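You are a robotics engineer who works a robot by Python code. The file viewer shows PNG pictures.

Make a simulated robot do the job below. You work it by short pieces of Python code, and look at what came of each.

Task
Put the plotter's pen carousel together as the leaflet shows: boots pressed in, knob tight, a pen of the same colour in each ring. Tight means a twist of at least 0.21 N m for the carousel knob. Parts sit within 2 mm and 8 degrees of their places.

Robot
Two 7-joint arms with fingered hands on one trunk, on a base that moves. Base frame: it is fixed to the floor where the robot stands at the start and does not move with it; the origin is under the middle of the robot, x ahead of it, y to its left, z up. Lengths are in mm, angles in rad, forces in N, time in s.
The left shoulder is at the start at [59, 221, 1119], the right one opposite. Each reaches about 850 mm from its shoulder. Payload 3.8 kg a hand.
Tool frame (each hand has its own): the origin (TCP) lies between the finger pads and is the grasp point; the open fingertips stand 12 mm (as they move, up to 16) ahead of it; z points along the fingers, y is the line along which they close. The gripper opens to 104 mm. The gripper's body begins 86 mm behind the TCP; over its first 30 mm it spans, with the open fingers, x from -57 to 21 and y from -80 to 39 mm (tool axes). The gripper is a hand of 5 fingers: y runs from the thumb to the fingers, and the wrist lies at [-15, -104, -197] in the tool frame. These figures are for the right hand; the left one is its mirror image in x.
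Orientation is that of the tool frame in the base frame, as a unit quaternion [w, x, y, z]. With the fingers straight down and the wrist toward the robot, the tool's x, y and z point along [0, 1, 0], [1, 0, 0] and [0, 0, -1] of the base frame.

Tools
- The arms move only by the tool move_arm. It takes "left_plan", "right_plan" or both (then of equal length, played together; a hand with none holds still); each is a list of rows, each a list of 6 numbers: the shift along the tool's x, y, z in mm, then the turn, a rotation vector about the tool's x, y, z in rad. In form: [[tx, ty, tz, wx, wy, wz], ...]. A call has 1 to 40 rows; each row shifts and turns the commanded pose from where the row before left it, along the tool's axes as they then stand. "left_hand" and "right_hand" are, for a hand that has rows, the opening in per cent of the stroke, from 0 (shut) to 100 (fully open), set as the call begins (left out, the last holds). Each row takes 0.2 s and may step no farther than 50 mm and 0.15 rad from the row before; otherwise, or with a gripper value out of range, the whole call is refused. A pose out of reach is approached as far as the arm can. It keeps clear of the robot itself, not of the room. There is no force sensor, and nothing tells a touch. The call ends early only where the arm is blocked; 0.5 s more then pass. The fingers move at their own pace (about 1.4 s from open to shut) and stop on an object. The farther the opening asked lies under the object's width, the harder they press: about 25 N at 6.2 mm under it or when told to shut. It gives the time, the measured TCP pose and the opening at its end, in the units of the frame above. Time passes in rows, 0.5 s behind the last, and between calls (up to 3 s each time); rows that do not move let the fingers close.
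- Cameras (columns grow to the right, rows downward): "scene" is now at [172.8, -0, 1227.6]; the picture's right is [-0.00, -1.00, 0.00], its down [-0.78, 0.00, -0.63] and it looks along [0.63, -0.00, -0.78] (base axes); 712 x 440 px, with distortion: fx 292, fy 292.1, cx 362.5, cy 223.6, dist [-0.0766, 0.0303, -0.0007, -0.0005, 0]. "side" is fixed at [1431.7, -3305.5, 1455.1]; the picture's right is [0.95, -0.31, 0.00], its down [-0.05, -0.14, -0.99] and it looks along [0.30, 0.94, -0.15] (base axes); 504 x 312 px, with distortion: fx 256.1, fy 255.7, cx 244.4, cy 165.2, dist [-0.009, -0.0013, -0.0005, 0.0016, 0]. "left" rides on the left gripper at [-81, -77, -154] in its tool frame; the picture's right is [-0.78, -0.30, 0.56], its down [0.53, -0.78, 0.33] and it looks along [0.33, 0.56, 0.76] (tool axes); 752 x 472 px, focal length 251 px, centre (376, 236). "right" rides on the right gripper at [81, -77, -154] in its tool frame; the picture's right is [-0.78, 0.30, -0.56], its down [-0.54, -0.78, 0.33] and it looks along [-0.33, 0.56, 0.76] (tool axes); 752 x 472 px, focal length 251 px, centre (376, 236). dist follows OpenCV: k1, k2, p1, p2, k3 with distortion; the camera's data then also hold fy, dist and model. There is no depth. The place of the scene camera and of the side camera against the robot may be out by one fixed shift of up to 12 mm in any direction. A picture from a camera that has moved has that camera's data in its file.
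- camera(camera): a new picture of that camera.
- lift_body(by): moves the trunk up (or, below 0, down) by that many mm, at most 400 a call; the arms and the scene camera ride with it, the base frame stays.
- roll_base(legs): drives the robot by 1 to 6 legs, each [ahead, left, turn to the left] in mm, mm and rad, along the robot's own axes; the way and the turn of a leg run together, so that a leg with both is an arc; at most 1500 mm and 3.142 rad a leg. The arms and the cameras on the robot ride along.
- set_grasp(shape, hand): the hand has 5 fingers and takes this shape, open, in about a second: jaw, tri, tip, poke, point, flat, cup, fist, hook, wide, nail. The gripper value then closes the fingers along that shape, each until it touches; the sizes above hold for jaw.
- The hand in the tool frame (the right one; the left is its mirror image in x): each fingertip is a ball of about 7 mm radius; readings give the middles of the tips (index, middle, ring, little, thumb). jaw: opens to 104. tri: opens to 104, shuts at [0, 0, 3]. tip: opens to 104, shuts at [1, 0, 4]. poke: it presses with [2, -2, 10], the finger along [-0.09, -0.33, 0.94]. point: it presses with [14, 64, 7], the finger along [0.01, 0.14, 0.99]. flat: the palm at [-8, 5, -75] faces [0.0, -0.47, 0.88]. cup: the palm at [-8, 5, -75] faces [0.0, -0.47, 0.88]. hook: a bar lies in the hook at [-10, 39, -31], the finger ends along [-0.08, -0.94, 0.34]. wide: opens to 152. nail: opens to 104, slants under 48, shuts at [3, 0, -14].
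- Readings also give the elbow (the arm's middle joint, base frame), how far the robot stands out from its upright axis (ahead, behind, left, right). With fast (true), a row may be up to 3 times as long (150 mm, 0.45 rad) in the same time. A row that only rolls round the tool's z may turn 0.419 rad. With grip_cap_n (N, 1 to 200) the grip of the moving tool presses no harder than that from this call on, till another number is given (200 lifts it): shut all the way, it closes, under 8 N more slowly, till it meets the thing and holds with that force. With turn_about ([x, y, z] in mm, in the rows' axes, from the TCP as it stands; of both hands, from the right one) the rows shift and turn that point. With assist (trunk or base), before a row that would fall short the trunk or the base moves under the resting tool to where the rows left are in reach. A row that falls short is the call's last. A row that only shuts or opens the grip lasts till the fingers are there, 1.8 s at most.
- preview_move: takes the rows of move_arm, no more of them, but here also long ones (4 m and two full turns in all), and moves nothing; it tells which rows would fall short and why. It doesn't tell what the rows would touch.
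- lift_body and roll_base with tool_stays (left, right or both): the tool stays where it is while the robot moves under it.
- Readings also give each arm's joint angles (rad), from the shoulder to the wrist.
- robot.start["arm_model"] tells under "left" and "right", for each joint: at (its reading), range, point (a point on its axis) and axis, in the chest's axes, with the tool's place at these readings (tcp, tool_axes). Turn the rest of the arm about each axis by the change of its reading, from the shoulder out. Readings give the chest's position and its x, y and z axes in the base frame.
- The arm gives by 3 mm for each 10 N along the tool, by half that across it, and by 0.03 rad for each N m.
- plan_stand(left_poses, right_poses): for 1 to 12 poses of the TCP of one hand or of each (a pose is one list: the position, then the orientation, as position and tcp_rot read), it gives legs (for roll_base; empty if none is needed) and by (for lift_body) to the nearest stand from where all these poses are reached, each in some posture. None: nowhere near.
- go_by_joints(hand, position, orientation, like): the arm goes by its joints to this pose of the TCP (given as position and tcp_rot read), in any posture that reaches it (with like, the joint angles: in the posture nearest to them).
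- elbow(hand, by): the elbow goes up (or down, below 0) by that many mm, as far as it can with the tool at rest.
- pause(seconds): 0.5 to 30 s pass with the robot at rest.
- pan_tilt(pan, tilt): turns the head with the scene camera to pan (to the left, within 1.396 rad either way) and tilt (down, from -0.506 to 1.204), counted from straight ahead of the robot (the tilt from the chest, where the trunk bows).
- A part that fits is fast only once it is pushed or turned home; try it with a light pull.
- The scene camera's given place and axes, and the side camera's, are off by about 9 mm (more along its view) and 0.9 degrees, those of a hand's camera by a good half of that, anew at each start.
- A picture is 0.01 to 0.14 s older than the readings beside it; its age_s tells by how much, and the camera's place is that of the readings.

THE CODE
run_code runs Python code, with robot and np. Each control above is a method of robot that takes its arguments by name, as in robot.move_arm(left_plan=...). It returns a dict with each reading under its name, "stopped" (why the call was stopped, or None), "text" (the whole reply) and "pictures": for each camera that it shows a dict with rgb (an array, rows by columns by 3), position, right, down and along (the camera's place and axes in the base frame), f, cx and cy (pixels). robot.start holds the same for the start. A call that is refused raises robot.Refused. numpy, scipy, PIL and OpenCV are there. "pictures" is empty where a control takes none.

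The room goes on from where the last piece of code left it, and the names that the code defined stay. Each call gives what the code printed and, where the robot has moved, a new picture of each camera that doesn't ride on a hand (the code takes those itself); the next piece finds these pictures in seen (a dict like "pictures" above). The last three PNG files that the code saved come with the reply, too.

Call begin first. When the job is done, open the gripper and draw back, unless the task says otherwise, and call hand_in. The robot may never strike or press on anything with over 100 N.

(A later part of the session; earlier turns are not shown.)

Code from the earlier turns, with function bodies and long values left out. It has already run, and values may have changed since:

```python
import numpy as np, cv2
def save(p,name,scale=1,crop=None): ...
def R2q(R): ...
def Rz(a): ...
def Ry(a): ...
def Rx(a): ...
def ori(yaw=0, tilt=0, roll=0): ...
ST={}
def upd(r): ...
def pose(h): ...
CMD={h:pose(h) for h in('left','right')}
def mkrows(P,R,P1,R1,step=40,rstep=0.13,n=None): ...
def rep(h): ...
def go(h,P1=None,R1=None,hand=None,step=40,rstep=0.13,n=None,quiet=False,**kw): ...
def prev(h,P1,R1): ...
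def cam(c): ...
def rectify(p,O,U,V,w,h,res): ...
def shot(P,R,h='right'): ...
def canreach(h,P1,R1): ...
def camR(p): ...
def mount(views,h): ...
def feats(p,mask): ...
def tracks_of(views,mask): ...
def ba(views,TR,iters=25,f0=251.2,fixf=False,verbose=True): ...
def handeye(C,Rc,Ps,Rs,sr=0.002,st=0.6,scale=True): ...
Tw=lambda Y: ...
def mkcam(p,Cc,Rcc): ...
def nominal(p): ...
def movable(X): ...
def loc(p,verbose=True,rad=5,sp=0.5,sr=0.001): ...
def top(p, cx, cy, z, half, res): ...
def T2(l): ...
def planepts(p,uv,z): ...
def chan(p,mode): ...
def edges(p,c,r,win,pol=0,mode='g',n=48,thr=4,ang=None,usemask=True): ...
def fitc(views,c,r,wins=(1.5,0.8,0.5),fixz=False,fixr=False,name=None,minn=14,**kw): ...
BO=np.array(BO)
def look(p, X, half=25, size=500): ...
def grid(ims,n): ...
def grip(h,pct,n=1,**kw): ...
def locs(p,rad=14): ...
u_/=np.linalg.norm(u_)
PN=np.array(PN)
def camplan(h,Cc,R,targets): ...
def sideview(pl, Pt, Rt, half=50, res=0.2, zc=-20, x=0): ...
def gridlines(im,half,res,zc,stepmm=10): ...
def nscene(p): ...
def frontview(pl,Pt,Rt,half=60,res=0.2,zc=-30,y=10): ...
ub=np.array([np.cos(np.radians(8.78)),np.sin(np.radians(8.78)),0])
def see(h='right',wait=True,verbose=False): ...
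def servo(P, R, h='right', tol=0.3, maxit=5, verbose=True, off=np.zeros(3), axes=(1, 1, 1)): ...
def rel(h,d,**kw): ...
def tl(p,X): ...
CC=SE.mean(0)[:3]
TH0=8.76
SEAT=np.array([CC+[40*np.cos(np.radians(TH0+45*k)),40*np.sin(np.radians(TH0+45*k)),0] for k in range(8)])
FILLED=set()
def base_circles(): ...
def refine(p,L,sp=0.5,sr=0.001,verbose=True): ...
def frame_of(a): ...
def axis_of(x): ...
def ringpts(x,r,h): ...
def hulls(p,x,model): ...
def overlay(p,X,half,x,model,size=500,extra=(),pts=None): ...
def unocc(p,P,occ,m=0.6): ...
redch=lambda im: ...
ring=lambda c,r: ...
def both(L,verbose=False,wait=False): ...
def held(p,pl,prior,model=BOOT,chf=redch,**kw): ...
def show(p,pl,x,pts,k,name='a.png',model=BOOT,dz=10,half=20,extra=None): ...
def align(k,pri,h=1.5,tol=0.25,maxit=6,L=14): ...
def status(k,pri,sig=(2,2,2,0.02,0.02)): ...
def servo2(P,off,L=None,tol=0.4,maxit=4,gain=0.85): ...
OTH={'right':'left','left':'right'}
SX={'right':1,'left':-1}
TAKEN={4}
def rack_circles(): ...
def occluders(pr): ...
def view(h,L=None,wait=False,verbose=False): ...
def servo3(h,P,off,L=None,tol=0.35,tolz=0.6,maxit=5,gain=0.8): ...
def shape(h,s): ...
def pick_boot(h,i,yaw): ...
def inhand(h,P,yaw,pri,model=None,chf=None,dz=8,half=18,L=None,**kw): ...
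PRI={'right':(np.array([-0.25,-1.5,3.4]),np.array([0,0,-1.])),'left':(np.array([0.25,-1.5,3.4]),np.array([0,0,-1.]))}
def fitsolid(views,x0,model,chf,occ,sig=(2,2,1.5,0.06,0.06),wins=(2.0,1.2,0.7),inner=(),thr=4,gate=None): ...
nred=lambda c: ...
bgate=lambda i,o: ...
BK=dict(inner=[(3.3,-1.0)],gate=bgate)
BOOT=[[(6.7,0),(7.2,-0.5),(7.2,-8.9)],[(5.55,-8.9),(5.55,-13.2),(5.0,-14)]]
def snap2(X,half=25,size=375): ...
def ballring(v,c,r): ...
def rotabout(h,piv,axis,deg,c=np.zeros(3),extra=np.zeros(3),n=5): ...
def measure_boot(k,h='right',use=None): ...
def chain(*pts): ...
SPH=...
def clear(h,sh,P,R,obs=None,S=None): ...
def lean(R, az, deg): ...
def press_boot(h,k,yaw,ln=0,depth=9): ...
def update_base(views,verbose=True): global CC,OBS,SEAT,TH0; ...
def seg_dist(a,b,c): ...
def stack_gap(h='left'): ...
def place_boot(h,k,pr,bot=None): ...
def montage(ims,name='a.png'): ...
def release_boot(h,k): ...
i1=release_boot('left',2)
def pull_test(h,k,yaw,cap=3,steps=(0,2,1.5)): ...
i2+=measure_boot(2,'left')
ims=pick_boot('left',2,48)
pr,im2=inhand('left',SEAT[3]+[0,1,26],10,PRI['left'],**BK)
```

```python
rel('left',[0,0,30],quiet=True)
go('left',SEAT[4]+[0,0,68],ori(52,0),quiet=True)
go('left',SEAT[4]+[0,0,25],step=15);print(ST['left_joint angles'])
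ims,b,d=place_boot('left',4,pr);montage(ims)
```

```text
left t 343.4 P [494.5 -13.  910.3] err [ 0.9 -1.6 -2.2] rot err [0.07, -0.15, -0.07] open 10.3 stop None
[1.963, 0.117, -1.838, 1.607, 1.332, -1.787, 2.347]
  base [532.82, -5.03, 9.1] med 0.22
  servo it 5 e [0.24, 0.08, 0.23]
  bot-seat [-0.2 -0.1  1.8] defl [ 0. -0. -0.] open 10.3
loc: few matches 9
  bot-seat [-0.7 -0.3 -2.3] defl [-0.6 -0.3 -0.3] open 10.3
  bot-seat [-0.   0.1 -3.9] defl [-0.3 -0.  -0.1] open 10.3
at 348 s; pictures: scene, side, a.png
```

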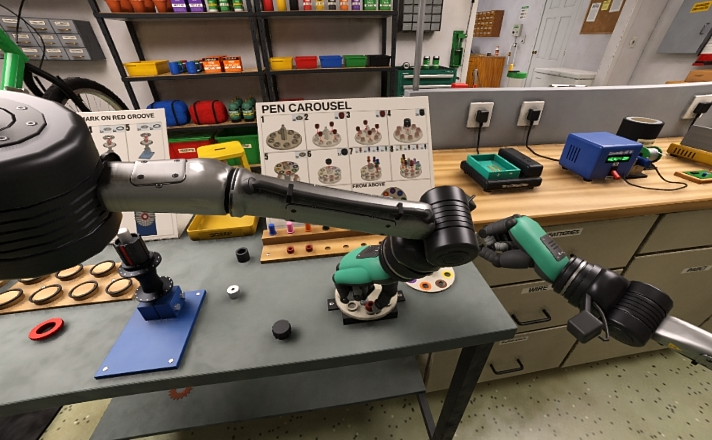

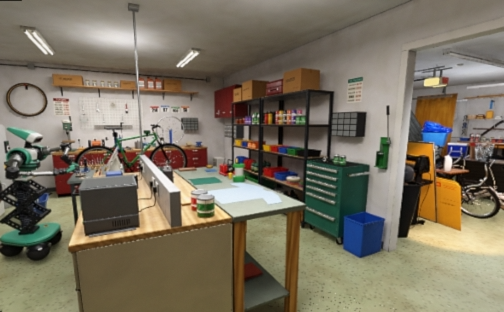

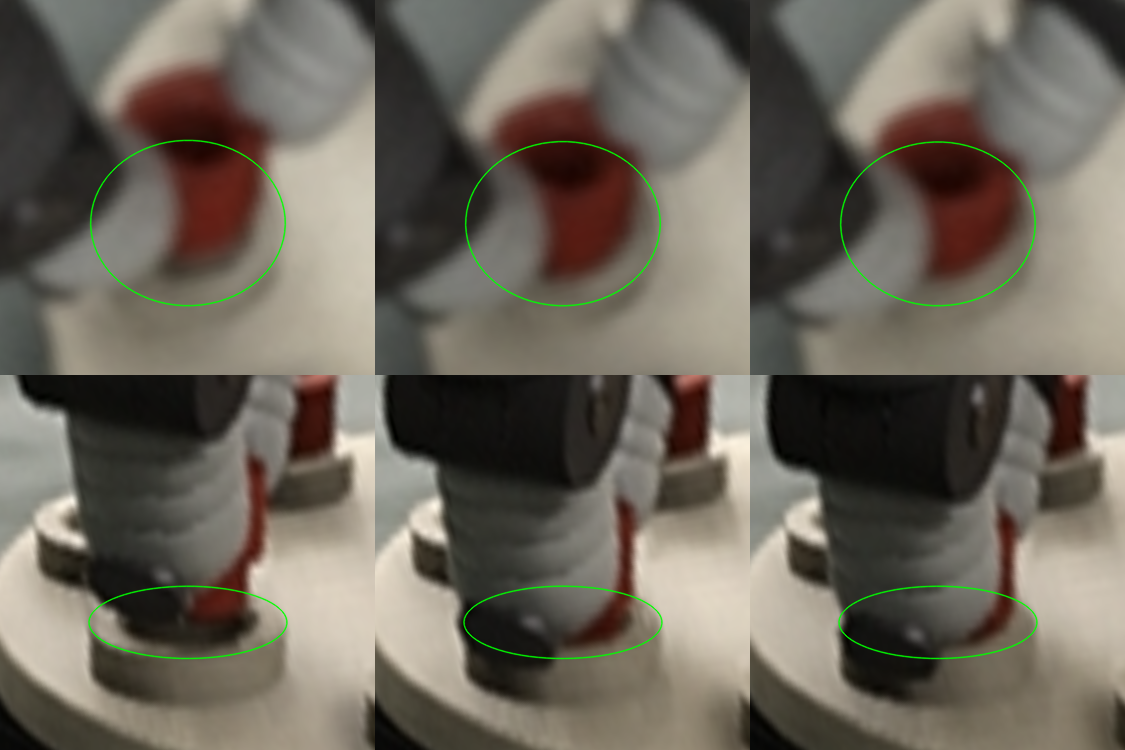

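```python
i1=release_boot('left',4)
i2=press_boot('left',4,30,5,depth=10)
save(grid(i1+i2,4),'a.png')
ims=pull_test('left',4,52,steps=(0,3));montage(ims,'b.png')
```

```text
boot 4 top-seat [0.27, 0.52, 8.91] tilt [ 1.5 -1.3]
  poke tip [-2.4  2.9  4.4]
  servo it 2 e [-0.0, 0.18, -0.15]
  ball-seat [-2.7 -0.7 16.9] defl [0.2 0.6 0.5]
  ball-seat [-2.6 -1.5 14.7] defl [ 0.2 -0.1  1.6]
  ball-seat [-2.7 -2.1 14.3] defl [ 0.4 -0.2  4.5]
  ball-seat [-2.3 -1.3 14.4] defl [ 0.5 -0.3  7.9]
  servo it 1 e [-0.45, 0.3, 0.43]
  servo it 1 e [0.12, -0.33, 0.1]
  pull Pt-seat [ 0.6  1.2 12.3] defl [0. 0. 0.] open 5.9
  pull Pt-seat [-0.3  0.6 14.9] defl [-0.9 -0.6 -0.4] open 6.3
at 378 s; pictures: scene, side, a.png, b.png
```

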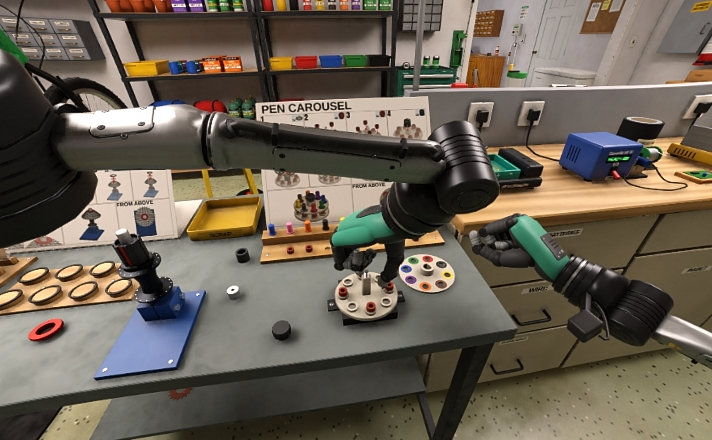

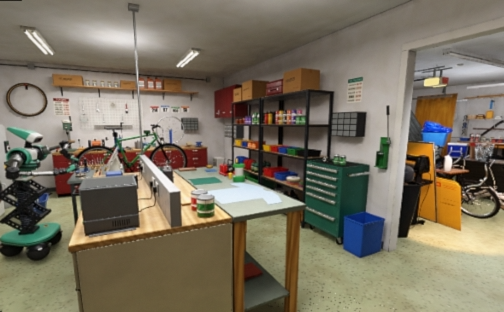

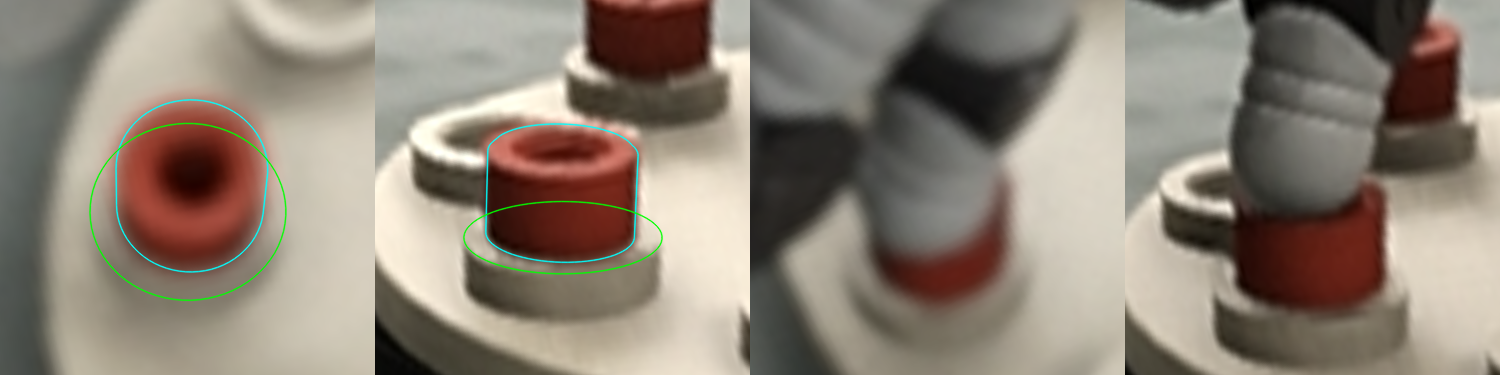

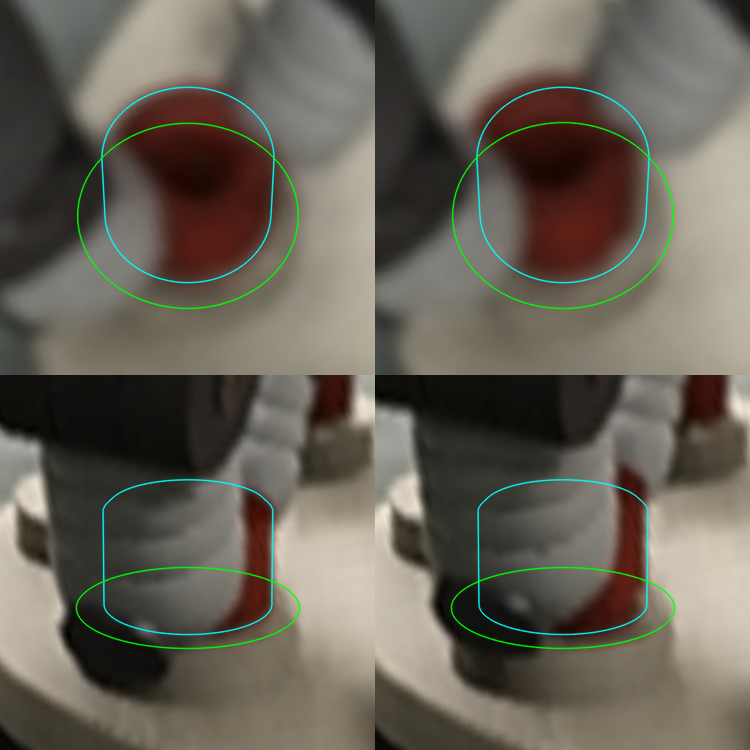

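```python
def press_boot(h,k,yaw,ln=0,depth=11):
    if CMD[h][0][2]<945: rel(h,[0,0,960-CMD[h][0][2]],quiet=True)
    shape(h,'poke');R=lean(ori(yaw,0),TH0+45*k,ln);Lc=base_circles()
    po=np.array([2.5*SX[h],-0.3,4.0]);print('  poke tip',ST[h+'_fingertips'][0])
    assert clear(h,'poke',SEAT[k]+[0,0,13]-R@po,R)>6
    assert canreach(h,SEAT[k]+[0,0,5]-R@po,R)
    go(h,SEAT[k]+[0,0,72]-R@po,R,quiet=True)
    go(h,SEAT[k]+[0,0,24]-R@po,R,step=16,quiet=True)
    p,e=servo3(h,SEAT[k]+[0,0,21],po,Lc,tol=0.5,tolz=1)
    c0=p['Pt']-CMD[h][0];ims=[];z=21-e[2]
    for dz in(15-z,-depth/3,-depth/3,-depth/3):
        rel(h,[0,0,dz],n=3,quiet=True)
        p=view(h,Lc);print('  ball-seat',p['Pt']+p['Rt']@ST[h+'_fingertips'][0]-SEAT[k],'defl',p['Pt']-CMD[h][0]-c0)
    upd(robot.pause(seconds=0.5))
    pl=view(OTH[h],Lc);ims=[look(v,SEAT[k]+[0,0,10],18,375) for v in(p,pl)]+[look(pl,CC+[0,0,15],60,375)]
    rel(h,[0,0,depth+8],n=4,quiet=True);rel(h,[0,0,50],quiet=True)
    return ims
update_base([view('left'),view('right')])
i1=measure_boot(4,'left')
i2=press_boot('left',4,30,0,depth=11.5)
i3=measure_boot(4,'left')
save(grid(i1+i2+i3,4),'a.png')
```

```text
base [532.84, -5.0, 9.2] med 0.19
boot 4 top-seat [0.05, -0.21, 8.91] tilt [ 1.1 -1.8]
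  poke tip [0.4, 12.6, 6.0]
  servo it 1 e [-0.12, -0.37, -0.12]
  ball-seat [-7.6 -6.3 20.9] defl [ 0.  -0.4  0.7]
  ball-seat [-7.9 -6.2 16.8] defl [-0.3 -0.4  0.5]
  ball-seat [-8.7 -6.7 13.5] defl [-0.2 -0.8  0.2]
  ball-seat [-10.1  -9.   11.1] defl [-0.1 -0.7  0.5]
boot 4 top-seat [-0.67, -0.17, 9.58] tilt [0.3 0. ]
at 390 s; pictures: scene, side, a.png
```

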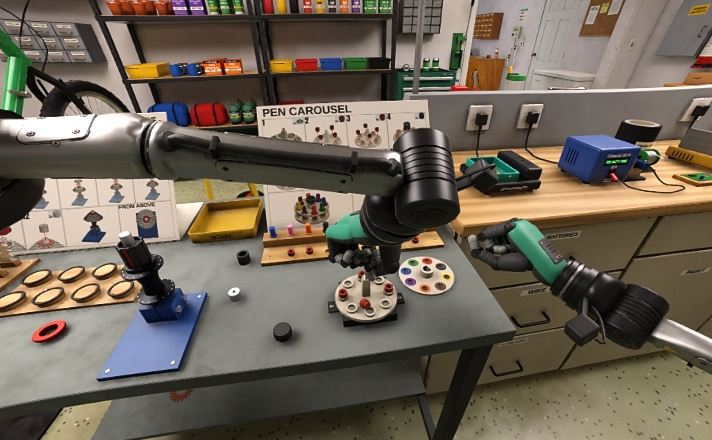

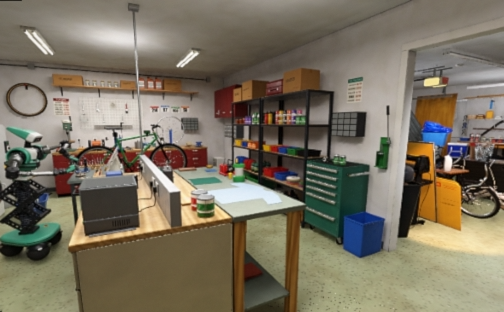

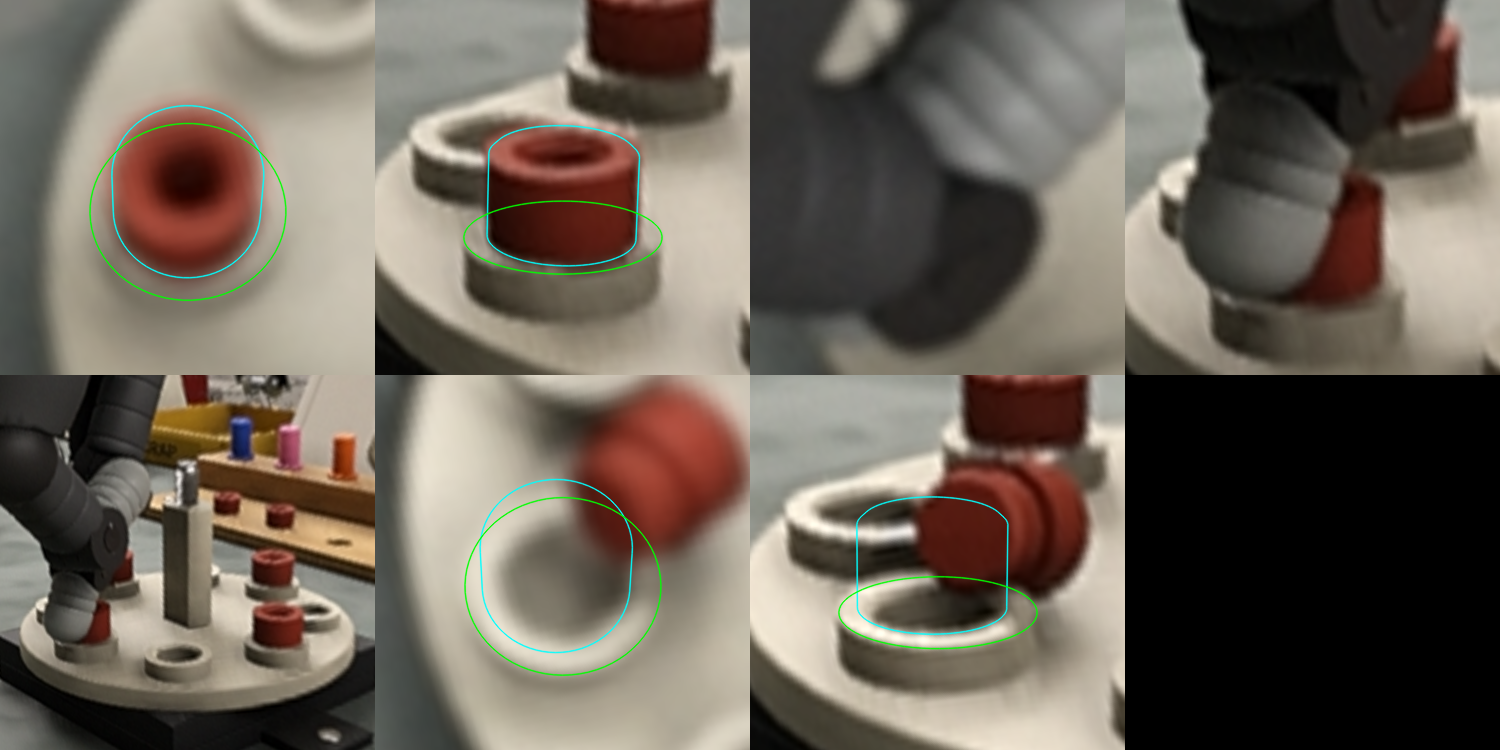

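```python
FILLED.discard(4)
print(ST['left_fingertips'],ST['left_opening'])
go('left',[520,60,975],ori(10,0),quiet=True)
pa=see('left');pb=see('right');print(ST['left_fingertips'])
go('left',[540,90,975],ori(-15,0),quiet=True)
pc_=see('left');ps=locs(cam('scene'))
update_base([pa,pb,pc_]);Lc=base_circles()
VW=[refine(v,Lc) for v in(pa,pb,pc_)]
X=[506,-5,891]
save(grid([top(VW[0],515,-5,890,35,0.1),top(VW[2],515,-5,890,35,0.1),look(VW[1],X,25,700),look(ps,X,25,700)],2),'a.png')
```

```text
[[-2.7, 0.9, 3.1], [9.1, -3.2, -47.5], [24.5, -7.0, -55.1], [37.3, -9.2, -61.4], [-6.4, -2.3, -40.2]] 0.0
[[-2.7, 0.9, 3.1], [9.1, -3.2, -47.5], [24.5, -7.0, -55.1], [37.3, -9.2, -61.4], [-5.5, -2.5, -41.9]]
scene n 540 0.26 [-10.4  -0.2  -3.1]
  base [533.58, -3.95, 8.58] med 0.15
  refine left n 232 med 0.11 dPt [0.17, 0.23, -0.3]
  refine right n 186 med 0.26 dPt [0.09, 0.06, -0.1]
  refine left n 226 med 0.14 dPt [0.2, 0.13, -0.31]
at 394 s; pictures: scene, side, a.png
```

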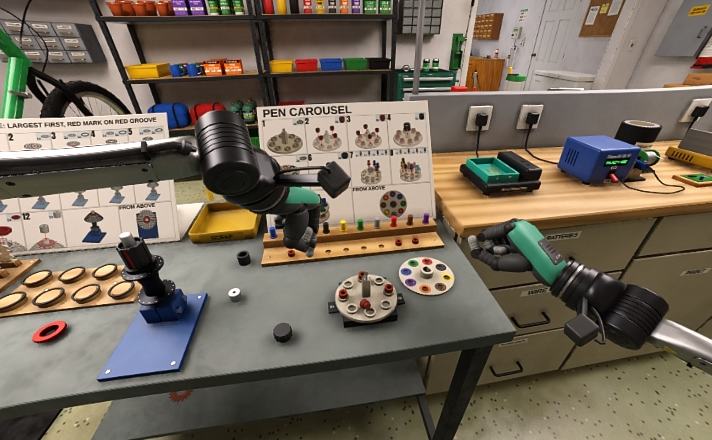

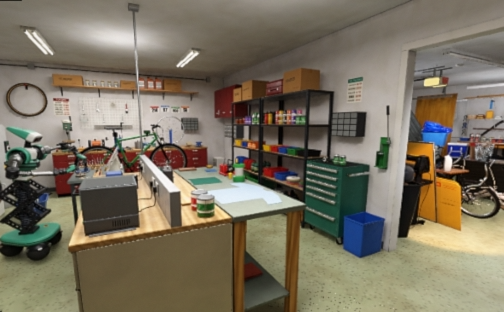

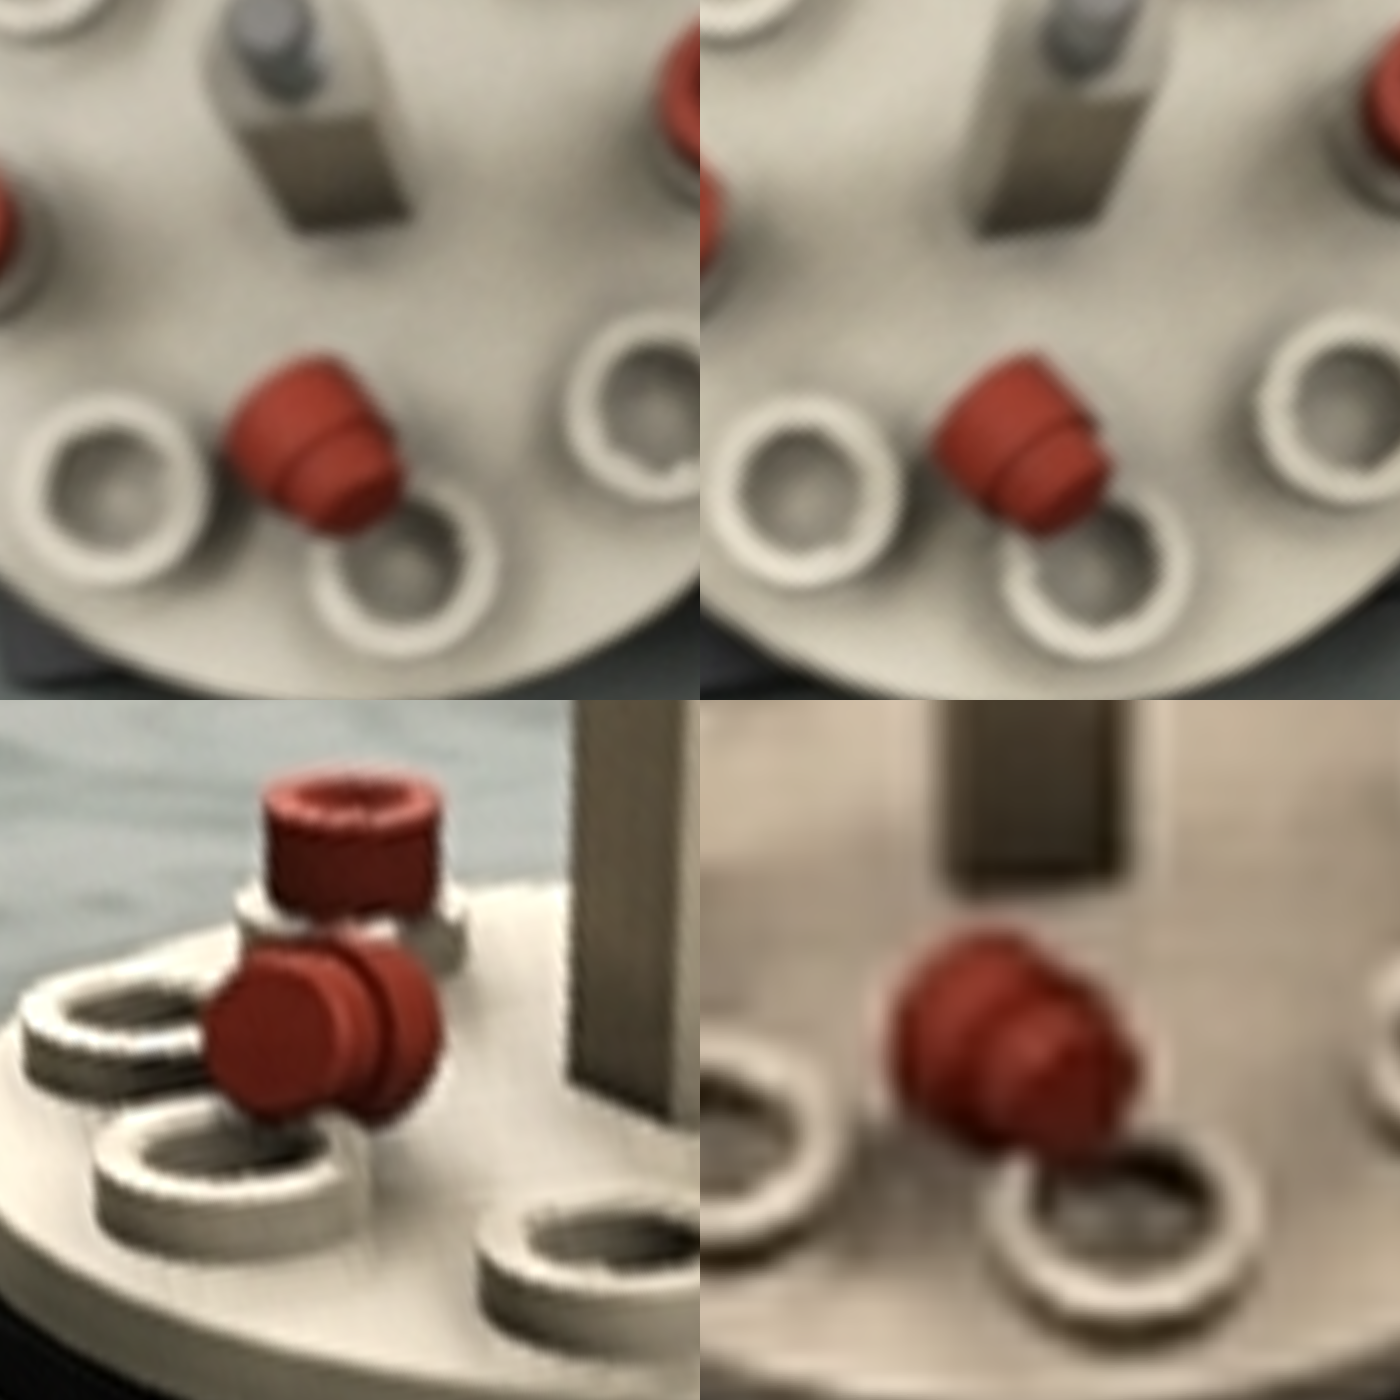

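```python
AX0=[None]
def axis_of(x):
    if AX0[0] is None: a=np.array([x[3],x[4],1.])
    else:
        a0=AX0[0];u=np.cross([0,0,1],a0);u/=np.linalg.norm(u);a=a0+x[3]*u+x[4]*np.cross(a0,u)
    return a/np.linalg.norm(a)
def frame_of(a):
    e1=np.cross(a,[0,1,0] if AX0[0] is None else [0,0,1]);e1/=np.linalg.norm(e1);return e1,np.cross(a,e1)
def azel(az,el): 
    az,el=np.radians([az,el]);return np.array([np.cos(az)*np.cos(el),np.sin(az)*np.cos(el),np.sin(el)])
def fitlying(views,cen,a0,occ=(),wins=(3,2,1.2,0.7),half=16):
    AX0[0]=a0
    try:
        x,pts,med=fitsolid(views,np.r_[np.array(cen)+4.5*a0,0,0],BOOT,redch,list(occ),sig=(3,3,3,.4,.4),wins=wins,gate=lambda i,o:(nred(i)>0.2)&(nred(o)<0.14))
        a=axis_of(x);c=x[:3]-4.5*a
        ims=[overlay(v,c,half,x,BOOT,500,(),e) for v,e in zip(views,pts)]
    finally: AX0[0]=None
    print('head centre',c.round(2).tolist(),'az',round(np.degrees(np.arctan2(a[1],a[0])),1),'el',round(np.degrees(np.arcsin(a[2])),1),'med',round(med,2))
    return c,a,ims
hc,ha,ims=fitlying(VW,[507.5,0.5,891],azel(40,-20));save(grid(ims,3),'a.png')
azb=np.degrees(np.arctan2(ha[1],ha[0]))
OBS=[(CC[0],CC[1],8.0,924),(CC[0],CC[1],4,934.5)]+[(*SEAT[k,:2],7.2,896.6) for k in(0,2,6)]
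for ln in(10,15,20):
    Rg=lean(ori(azb-90,-7),azb+180,ln);G=hc-1.2*ha+[0,0,1];Pg=G-Rg@[0.3,-0.8,3.6]
    print(ln,clear('right','tip',Pg,Rg),Pg,[(Pg+Rg@[0,y,3.6]).round(1).tolist() for y in(-19,-14,14,18)])
go('left',[520,230,1120],ori(10,10));print(stack_gap())
rel('right',[0,0,110],quiet=True)
Rg=lean(ori(azb-90,-7),azb+180,15)
print(canreach('right',[520,-100,1030],ori(0,0)))
```

```text
head centre [506.18, -1.15, 891.09] az 38.0 el -14.3 med 0.3
10 8.1 [505.3  -3.4 895.8] [[493.6, 12.0, 894.5], [496.7, 8.1, 893.9], [514.3, -13.4, 890.6], [516.8, -16.5, 890.1]]
15 9.0 [505.1  -3.6 895.7] [[493.5, 11.8, 894.5], [496.6, 8.0, 893.9], [514.4, -13.3, 890.6], [517.0, -16.4, 890.1]]
20 9.8 [504.9  -3.7 895.6] [[493.3, 11.7, 894.4], [496.5, 7.9, 893.8], [514.6, -13.2, 890.6], [517.1, -16.3, 890.1]]
left t 395.6 P [ 521.1  227.6 1118.7] err [ 1.1 -2.4 -1.3] rot err [-0.0, 0.15, 0.1] open 0.0 stop None
287
True
at 397 s; pictures: scene, side, a.png
```

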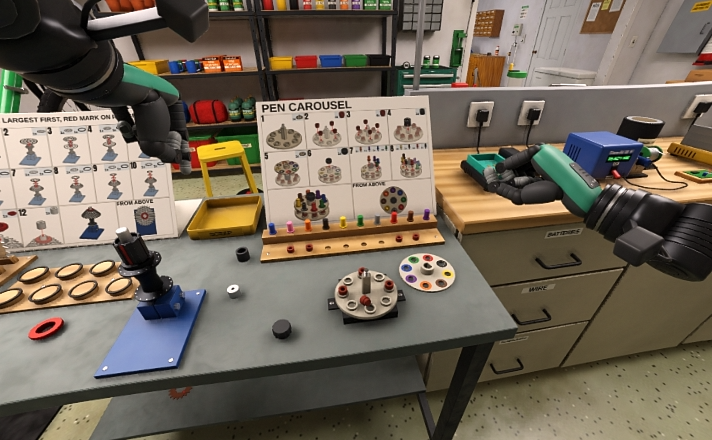

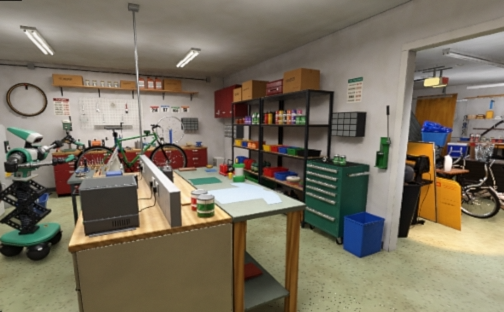

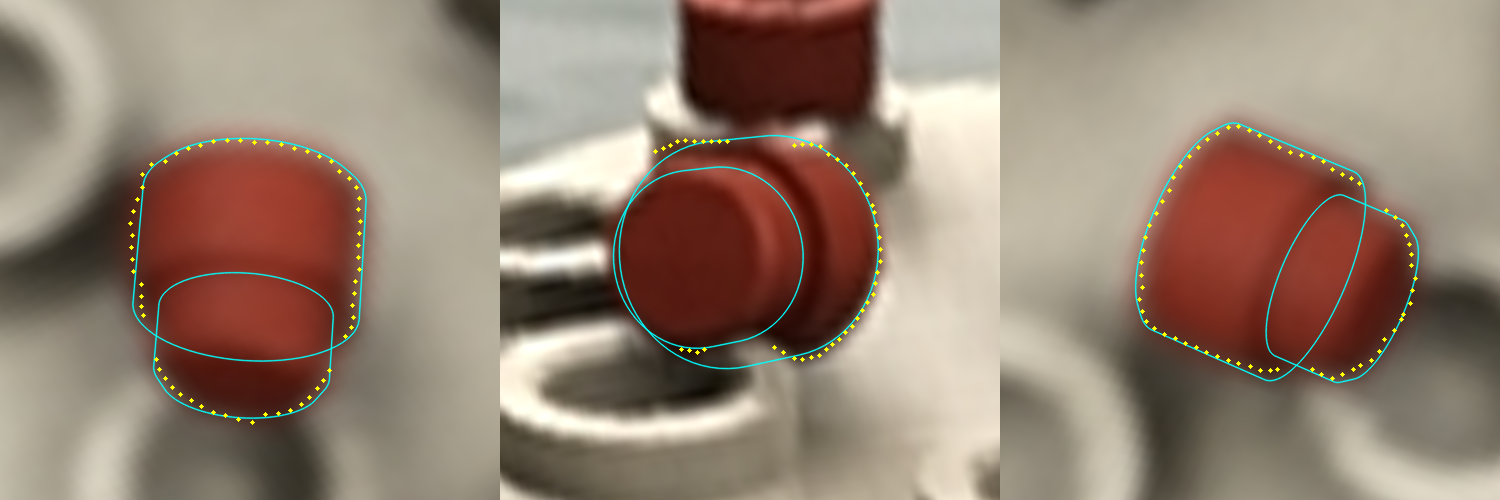

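```python
go('right',[520,-100,1040],ori(0,0),quiet=True);print(ST['right_elbow'],ST['right_joint angles'])
upd(robot.elbow(hand='right',by=150));print(ST['right_elbow'],ST['right_joint angles'])
shape('right','tip');grip('right',25,grip_cap_n=200);upd(robot.pause(seconds=0.5));print(ST['right_fingertips'])
Rg=lean(ori(azb-90,-9),azb+180,10);G=hc-0.8*ha+[0,0,1.3];og=np.array([0.3,-0.8,3.6])
assert canreach('right',G-Rg@og,Rg)
go('right',G-Rg@og+[0,0,70],Rg);print(ST['right_joint angles'])
go('right',G-Rg@og+[0,0,18],step=15,quiet=True)
Lc=base_circles()
p,e=servo3('right',G+[0,0,16],og,Lc,tol=0.5,tolz=1)
save(grid([look(p,hc,30,750),look(nscene(cam('scene')),hc,40,750)],2),'a.png');print(ST['right_fingertips'])
```

```text
[298.8, -390.6, 1092.3] [1.578, 0.709, -1.026, 1.998, -2.133, 1.754, -2.073]
[251.1, -405.0, 1240.7] [2.36, 0.777, -1.888, 1.997, -1.74, 1.269, -1.892]
[[0.2, 19.2, 4.1], [-9.6, -3.9, -47.2], [-25.0, -7.0, -54.9], [-37.0, -8.0, -61.8], [-0.5, -21.7, 2.8]]
right t 406.3 P [505.5  -5.5 965.1] err [-0.2 -2.3 -0.8] rot err [-0.07, -0.14, -0.34] open 25.5 stop None
[2.197, 0.321, -1.892, 1.782, -1.655, 1.541, -0.775]
  servo it 3 e [0.17, 0.48, -0.24]
[[0.2, 19.2, 4.1], [-9.6, -3.9, -47.2], [-25.0, -7.0, -54.9], [-37.0, -8.0, -61.8], [-0.5, -21.7, 2.8]]
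at 410 s; pictures: scene, side, a.png
```

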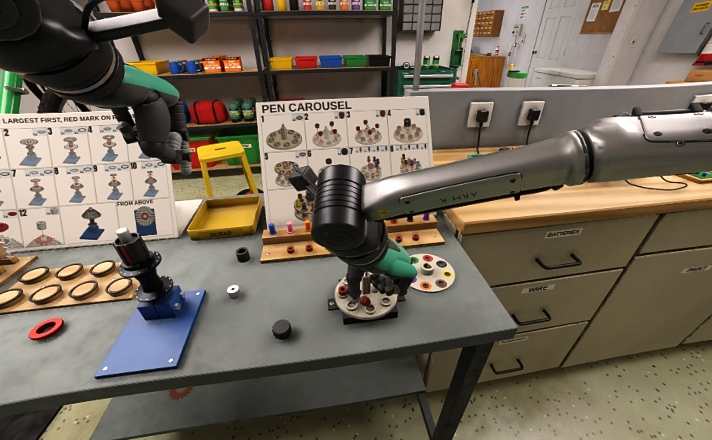

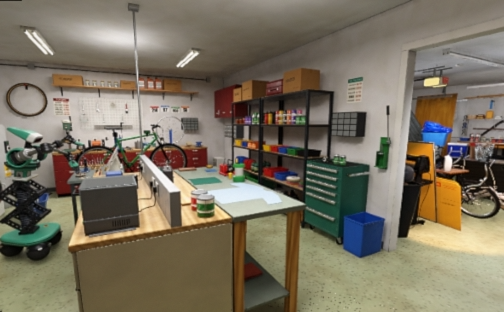

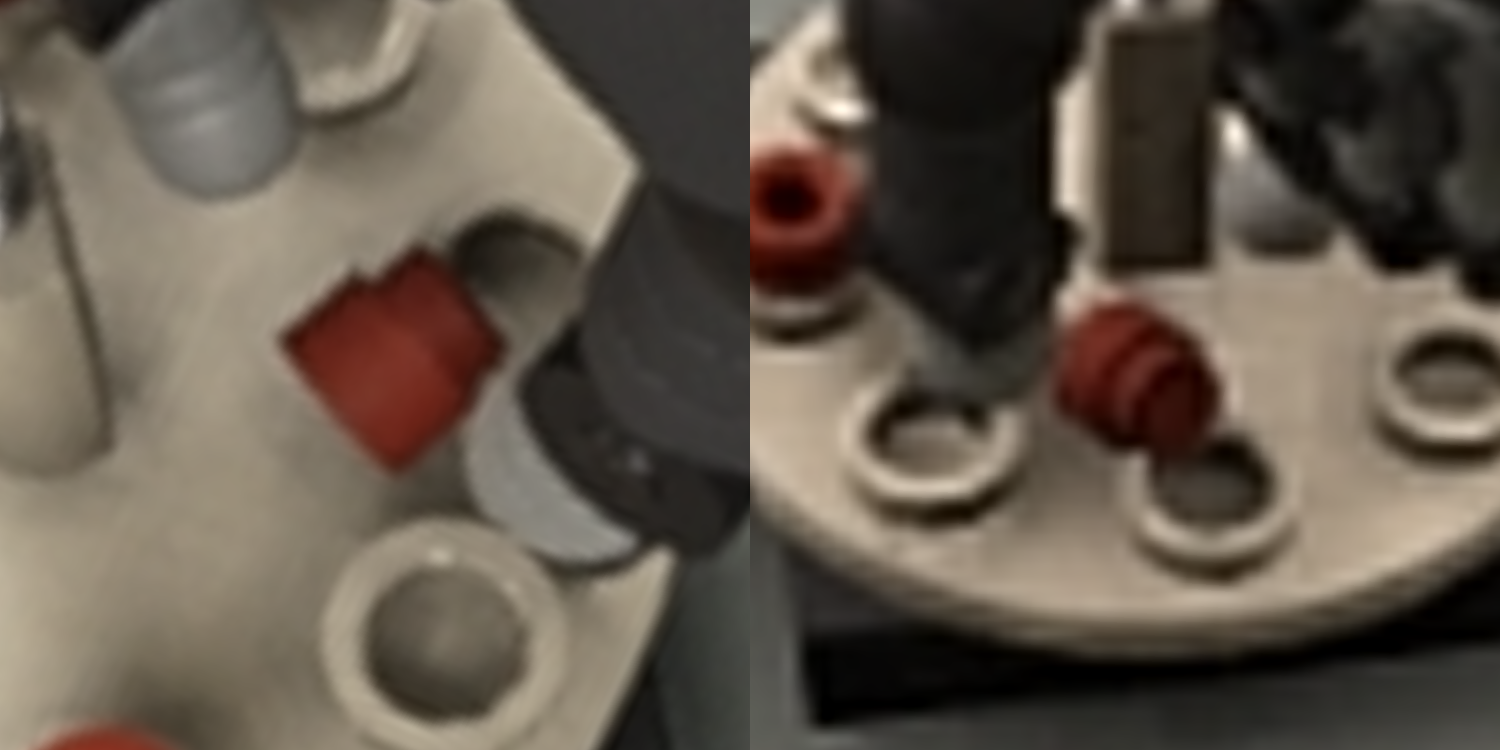

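```python
rel('right',e+[0,0,-13.5],n=5,quiet=True)
p,e=servo3('right',G,og,Lc,tol=0.5,tolz=0.5,maxit=3)
i1=look(p,hc,22)
grip('right',0,grip_cap_n=5);upd(robot.pause(seconds=0.5));print(ST['right_opening'],ST['right_fingertips'])
p=view('right',Lc);i2=look(p,hc,22)
rel('right',[-2,-2,14],n=4,quiet=True)
p=view('right',Lc);i3=look(p,p['Pt']+p['Rt']@og,22);print(ST['right_opening'])
save(grid([i1,i2,i3],3),'a.png')
```

```text
servo it 3 e [0.32, -0.55, -1.03]
11.1 [[0.9, 11.0, 3.2], [-9.0, -3.3, -52.2], [-24.7, -7.3, -60.5], [-36.2, -8.2, -67.2], [0.6, -13.7, 3.0]]
9.7
at 416 s; pictures: scene, side, a.png
```

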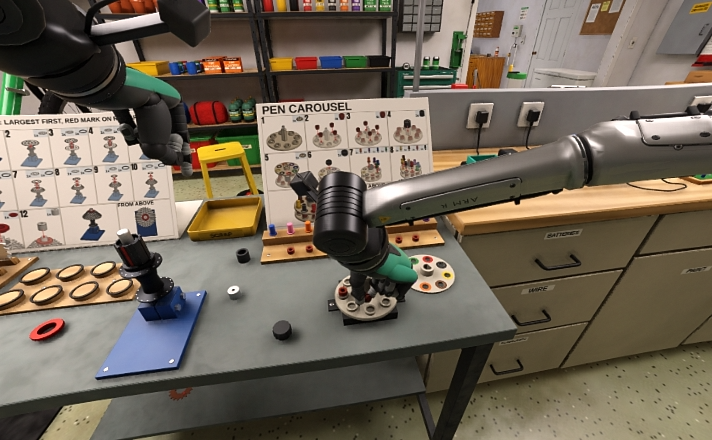

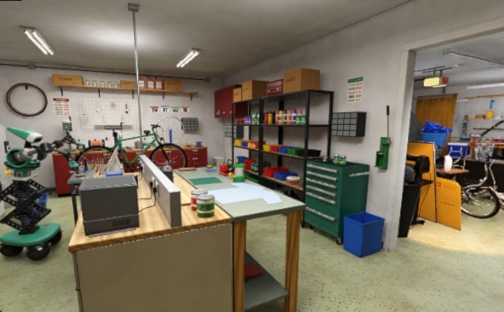

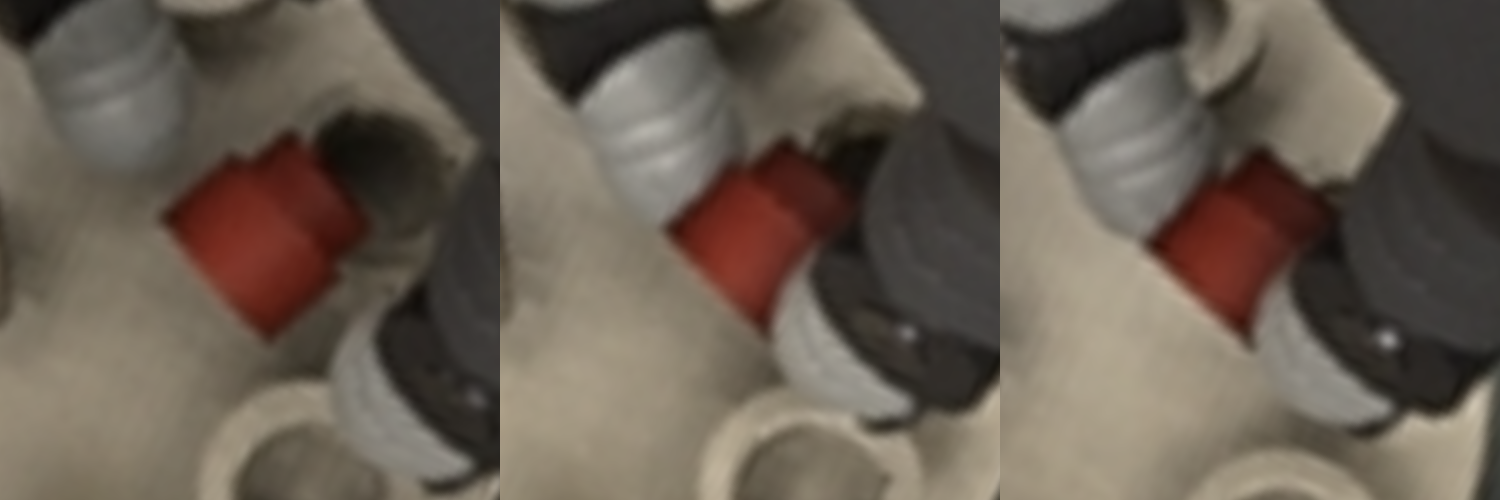

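```python
rel('right',[0,0,60],quiet=True)
BODY=np.array([(-35,15,-95,22),(0,15,-95,22),(-35,-25,-115,22),(0,-50,-100,24),(-15,-65,-150,45),(-15,-104,-197,55),(80,-84,-160,30),(-45,22,-47,8)])
TZ=858.5
def world_obs():
    O=[(CC[0],CC[1],8.0,924),(CC[0],CC[1],4,934.5),(CC[0],CC[1],54,887.5),(465,128.5,15,877),(545,220,12,876),(649,252,13,883),(495,335,48,1042),(595,-122,54,865),(595,-122,13,878)]
    O+=[(*SEAT[k,:2],7.2,896.6) for k in FILLED]+[(*BO[i,:2],7.2,879.5) for i in range(8) if i not in TAKEN]
    O+=[(*(BO[0,:2]+u_[:2]*t),20,871) for t in range(-50,330,15)]+[(*(BO[0,:2]+u_[:2]*t+ub[:2]*48),16,889) for t in range(-50,330,12)]+[(*PN[i,:2],8,911.5) for i in range(10)]
    O+=[(505,305,40,905)]
    return O
def allclear(h,P,R,sh='tip'):
    S=np.vstack([SPH[sh],BODY]);W=P+(S[:,:3]*[SX[h],1,1])@R.T
    return clear(h,sh,P,R,world_obs(),S),round((W[:,2]-S[:,3]).min()-TZ,1)
for yaw in(0,-20):
  for xy in((605,55),(600,80),(600,110),(595,140)):
    print(yaw,xy,[(ln,)+tuple(float(v) for v in allclear('right',np.r_[xy,TZ+11],lean(ori(yaw,0),yaw+90,ln))) for ln in(-42,-24,0,45)])
go('right',[590,20,975],ori(0,0),quiet=True)
p=see('right');pl=see('left')
a_t=Rg.T@ha;c_t=og+Rg.T@(hc-G)
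c,a,ims=fitlying([p,pl],p['Pt']+p['Rt']@c_t,p['Rt']@a_t,occluders(p),wins=(2,1.2,0.7))
c_t2,a_t2=tl(p,c),p['Rt'].T@a;print(c_t,c_t2,a_t.round(2).tolist(),a_t2.round(2).tolist());save(grid(ims,2),'a.png')
```

```text
0 (605, 55) [(-42, -5.9, 7.8), (-24, 0.3, 13.0), (0, 8.7, 13.5), (45, 15.1, 9.9)]
0 (600, 80) [(-42, -2.2, 7.8), (-24, 13.2, 13.0), (0, 20.2, 13.5), (45, -3.3, 9.9)]
0 (600, 110) [(-42, -8.6, 7.8), (-24, 16.2, 13.0), (0, 15.9, 13.5), (45, -18.9, 9.9)]
0 (595, 140) [(-42, 1.3, 7.8), (-24, 16.5, 13.0), (0, 16.3, 13.5), (45, -48.1, 9.9)]
-20 (605, 55) [(-42, -10.9, 7.8), (-24, -1.3, 13.0), (0, 17.8, 13.5), (45, 12.9, 9.9)]
-20 (600, 80) [(-42, -17.2, 7.8), (-24, 2.2, 13.0), (0, 22.6, 13.5), (45, 8.1, 9.9)]
-20 (600, 110) [(-42, -1.7, 7.8), (-24, 18.3, 13.0), (0, 18.3, 13.5), (45, -17.4, 9.9)]
-20 (595, 140) [(-42, 11.6, 7.8), (-24, 20.7, 13.0), (0, 18.6, 13.5), (45, -42.8, 9.9)]
head centre [588.74, 18.11, 970.69] az 90.8 el -25.6 med 0.07
[ 0.8 -0.5  5.2] [1.5 0.1 5.8] [0.91, 0.06, 0.41] [0.9, -0.02, 0.43]
at 420 s; pictures: scene, side, a.png
```

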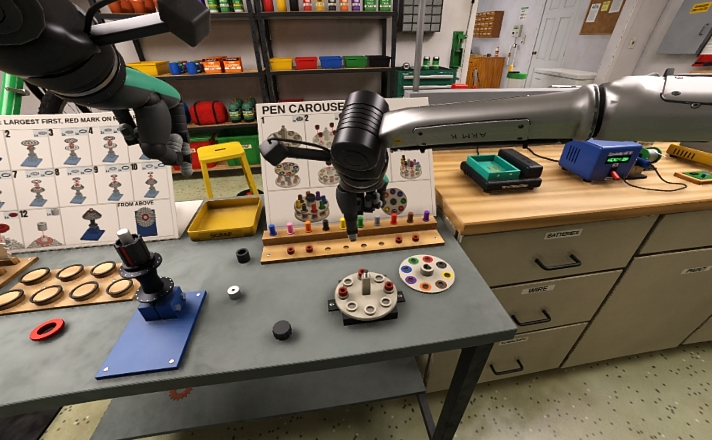

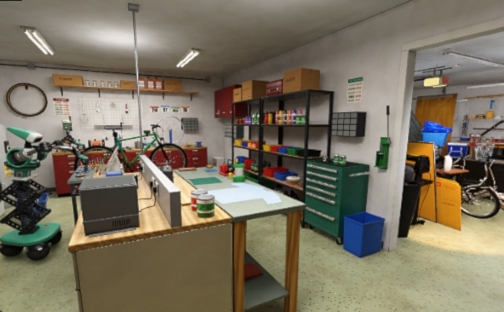

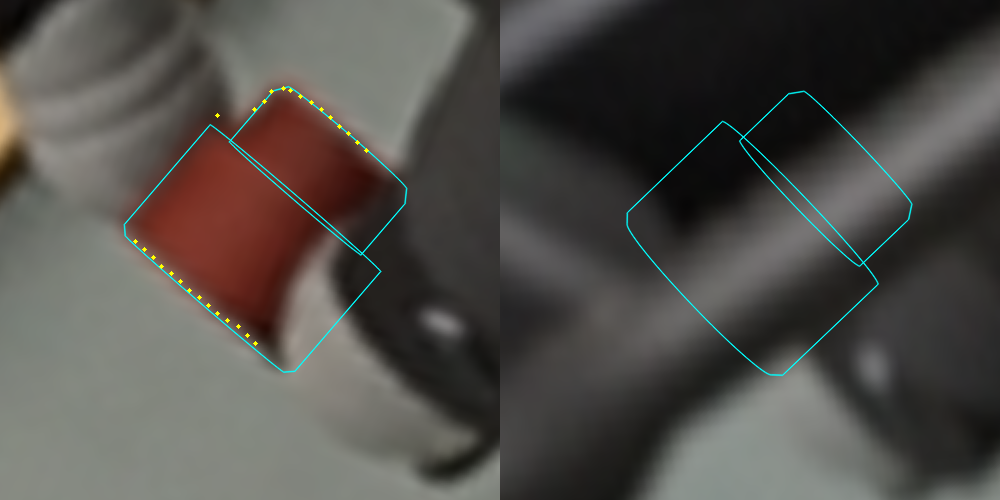

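```python
best=[]
for yaw in(-20,-10,0,10):
    for x_ in(595,603,610):
        for y_ in(55,65,75,85):
            best.append((min(allclear('right',np.r_[x_,y_,TZ+11],lean(ori(yaw,0),yaw+90,ln))[0] for ln in(-21,0,45)),yaw,x_,y_))
best.sort(reverse=True);print(best[:3])
_,yw,bx,by=best[0]
R1=lean(ori(yw,0),yw+90,-21);cpos=np.array([bx,by,TZ+7.2+0.9]);ct=(c_t+c_t2)/2
R2=lean(ori(yw,0),yw+90,45)
assert canreach('right',cpos-R1@ct,R1);print(canreach('right',cpos-R2@og,R2))
go('right',cpos-R1@ct+[0,0,95],R1,quiet=True);go('right',cpos-R1@ct+[0,0,10],step=20,quiet=True)
p,e=servo3('right',cpos+[0,0,8],ct,tol=1,tolz=0.8)
rel('right',e+[0,0,-6],n=3,quiet=True)
p,e=servo3('right',cpos,ct,tol=1.5,tolz=0.5,maxit=2)
i1=look(p,cpos,22)
grip('right',21);upd(robot.pause(seconds=1.0))
p=see('right',verbose=True);i2=look(p,cpos,22);print(ST['right_fingertips'])
save(grid([i1,i2,look(nscene(cam('scene')),cpos,30)],3),'a.png')
```

```text
[(np.float64(11.6), 10, 603, 75), (np.float64(9.9), 10, 610, 75), (np.float64(9.5), 0, 610, 65)]
True
  servo it 3 e [-0.25, -0.07, 0.41]
  servo it 2 e [0.37, 0.03, -1.65]
loc n 321 med 0.55 Pt [603.95, 72.67, 872.66] vs read [-0.06, -0.34, 0.39]
[[0.2, 17.4, 4.0], [-9.5, -4.2, -47.0], [-25.0, -7.1, -55.6], [-35.8, -7.6, -62.6], [1.5, -16.7, 3.5]]
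at 430 s; pictures: scene, side, a.png
```

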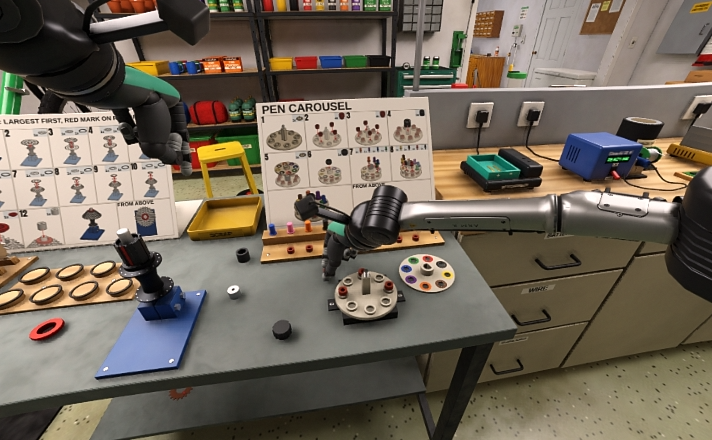

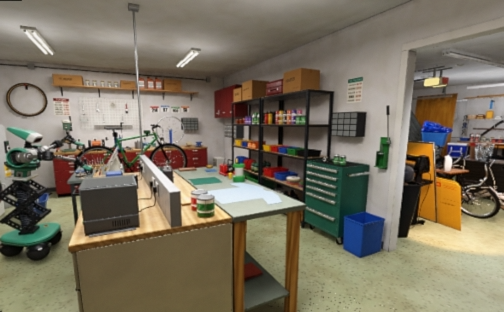

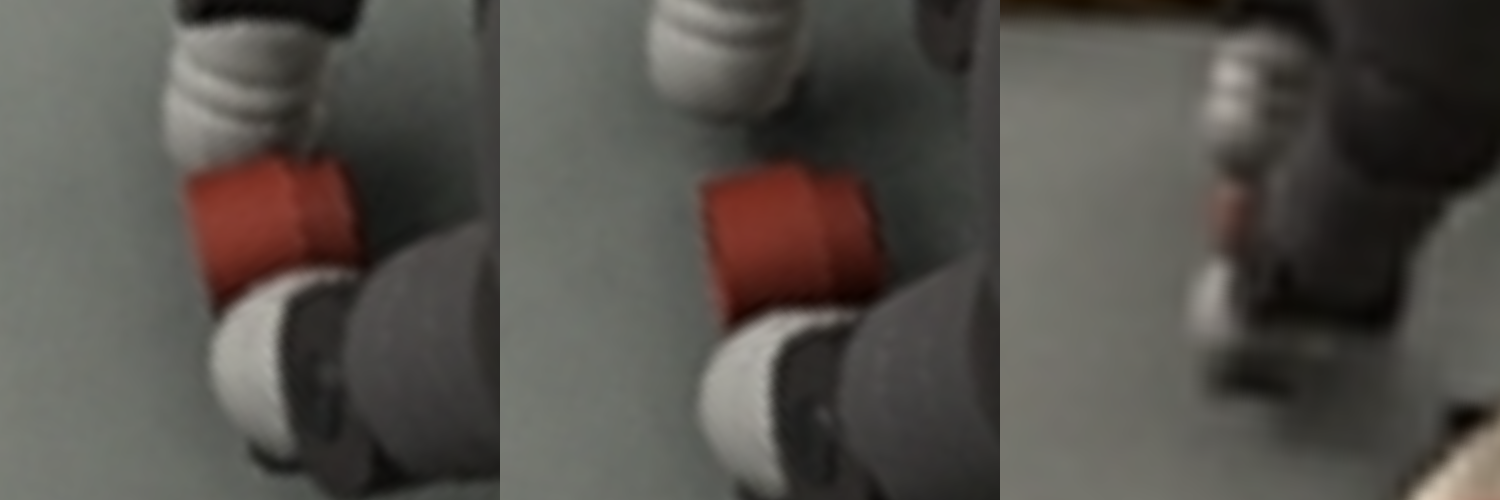

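```python
TZ=860.8
grip('right',28)
rel('right',[0,0,25],n=4,quiet=True)
pa=see('right',verbose=True)
cpos[2]=TZ+7.2
go('right',cpos-ori(yw,0)@og+[0,0,40],ori(yw,0),quiet=True);pb=see('right',verbose=True)
go('right',cpos-R2@og+[0,0,25],R2);pc_=see('right',verbose=True);print(ST['right_joint angles'],ST['right_elbow'])
hc,ha,ims=fitlying([pa,pb,pc_],cpos,azel(yw+90,0));save(grid(ims,3),'a.png')
```

```text
loc n 422 med 0.47 Pt [604.01, 72.17, 894.18] vs read [-0.49, -0.22, 0.32]
loc n 683 med 0.42 Pt [602.7, 72.36, 913.1] vs read [0.42, 0.25, -0.1]
right t 436.4 P [602.1  74.9 896.4] err [-1.3 -2.5  0.6] rot err [0.16, -0.35, -0.28] open 31.6 stop None
loc n 299 med 0.49 Pt [602.11, 74.44, 897.38] vs read [0.02, -0.33, 0.66]
[1.801, -0.335, -1.943, 0.887, -2.225, 1.567, -2.276] [324.3, -98.0, 1123.8]
head centre [601.91, 73.82, 867.86] az 101.6 el -1.3 med 0.1
at 437 s; pictures: scene, side, a.png
```

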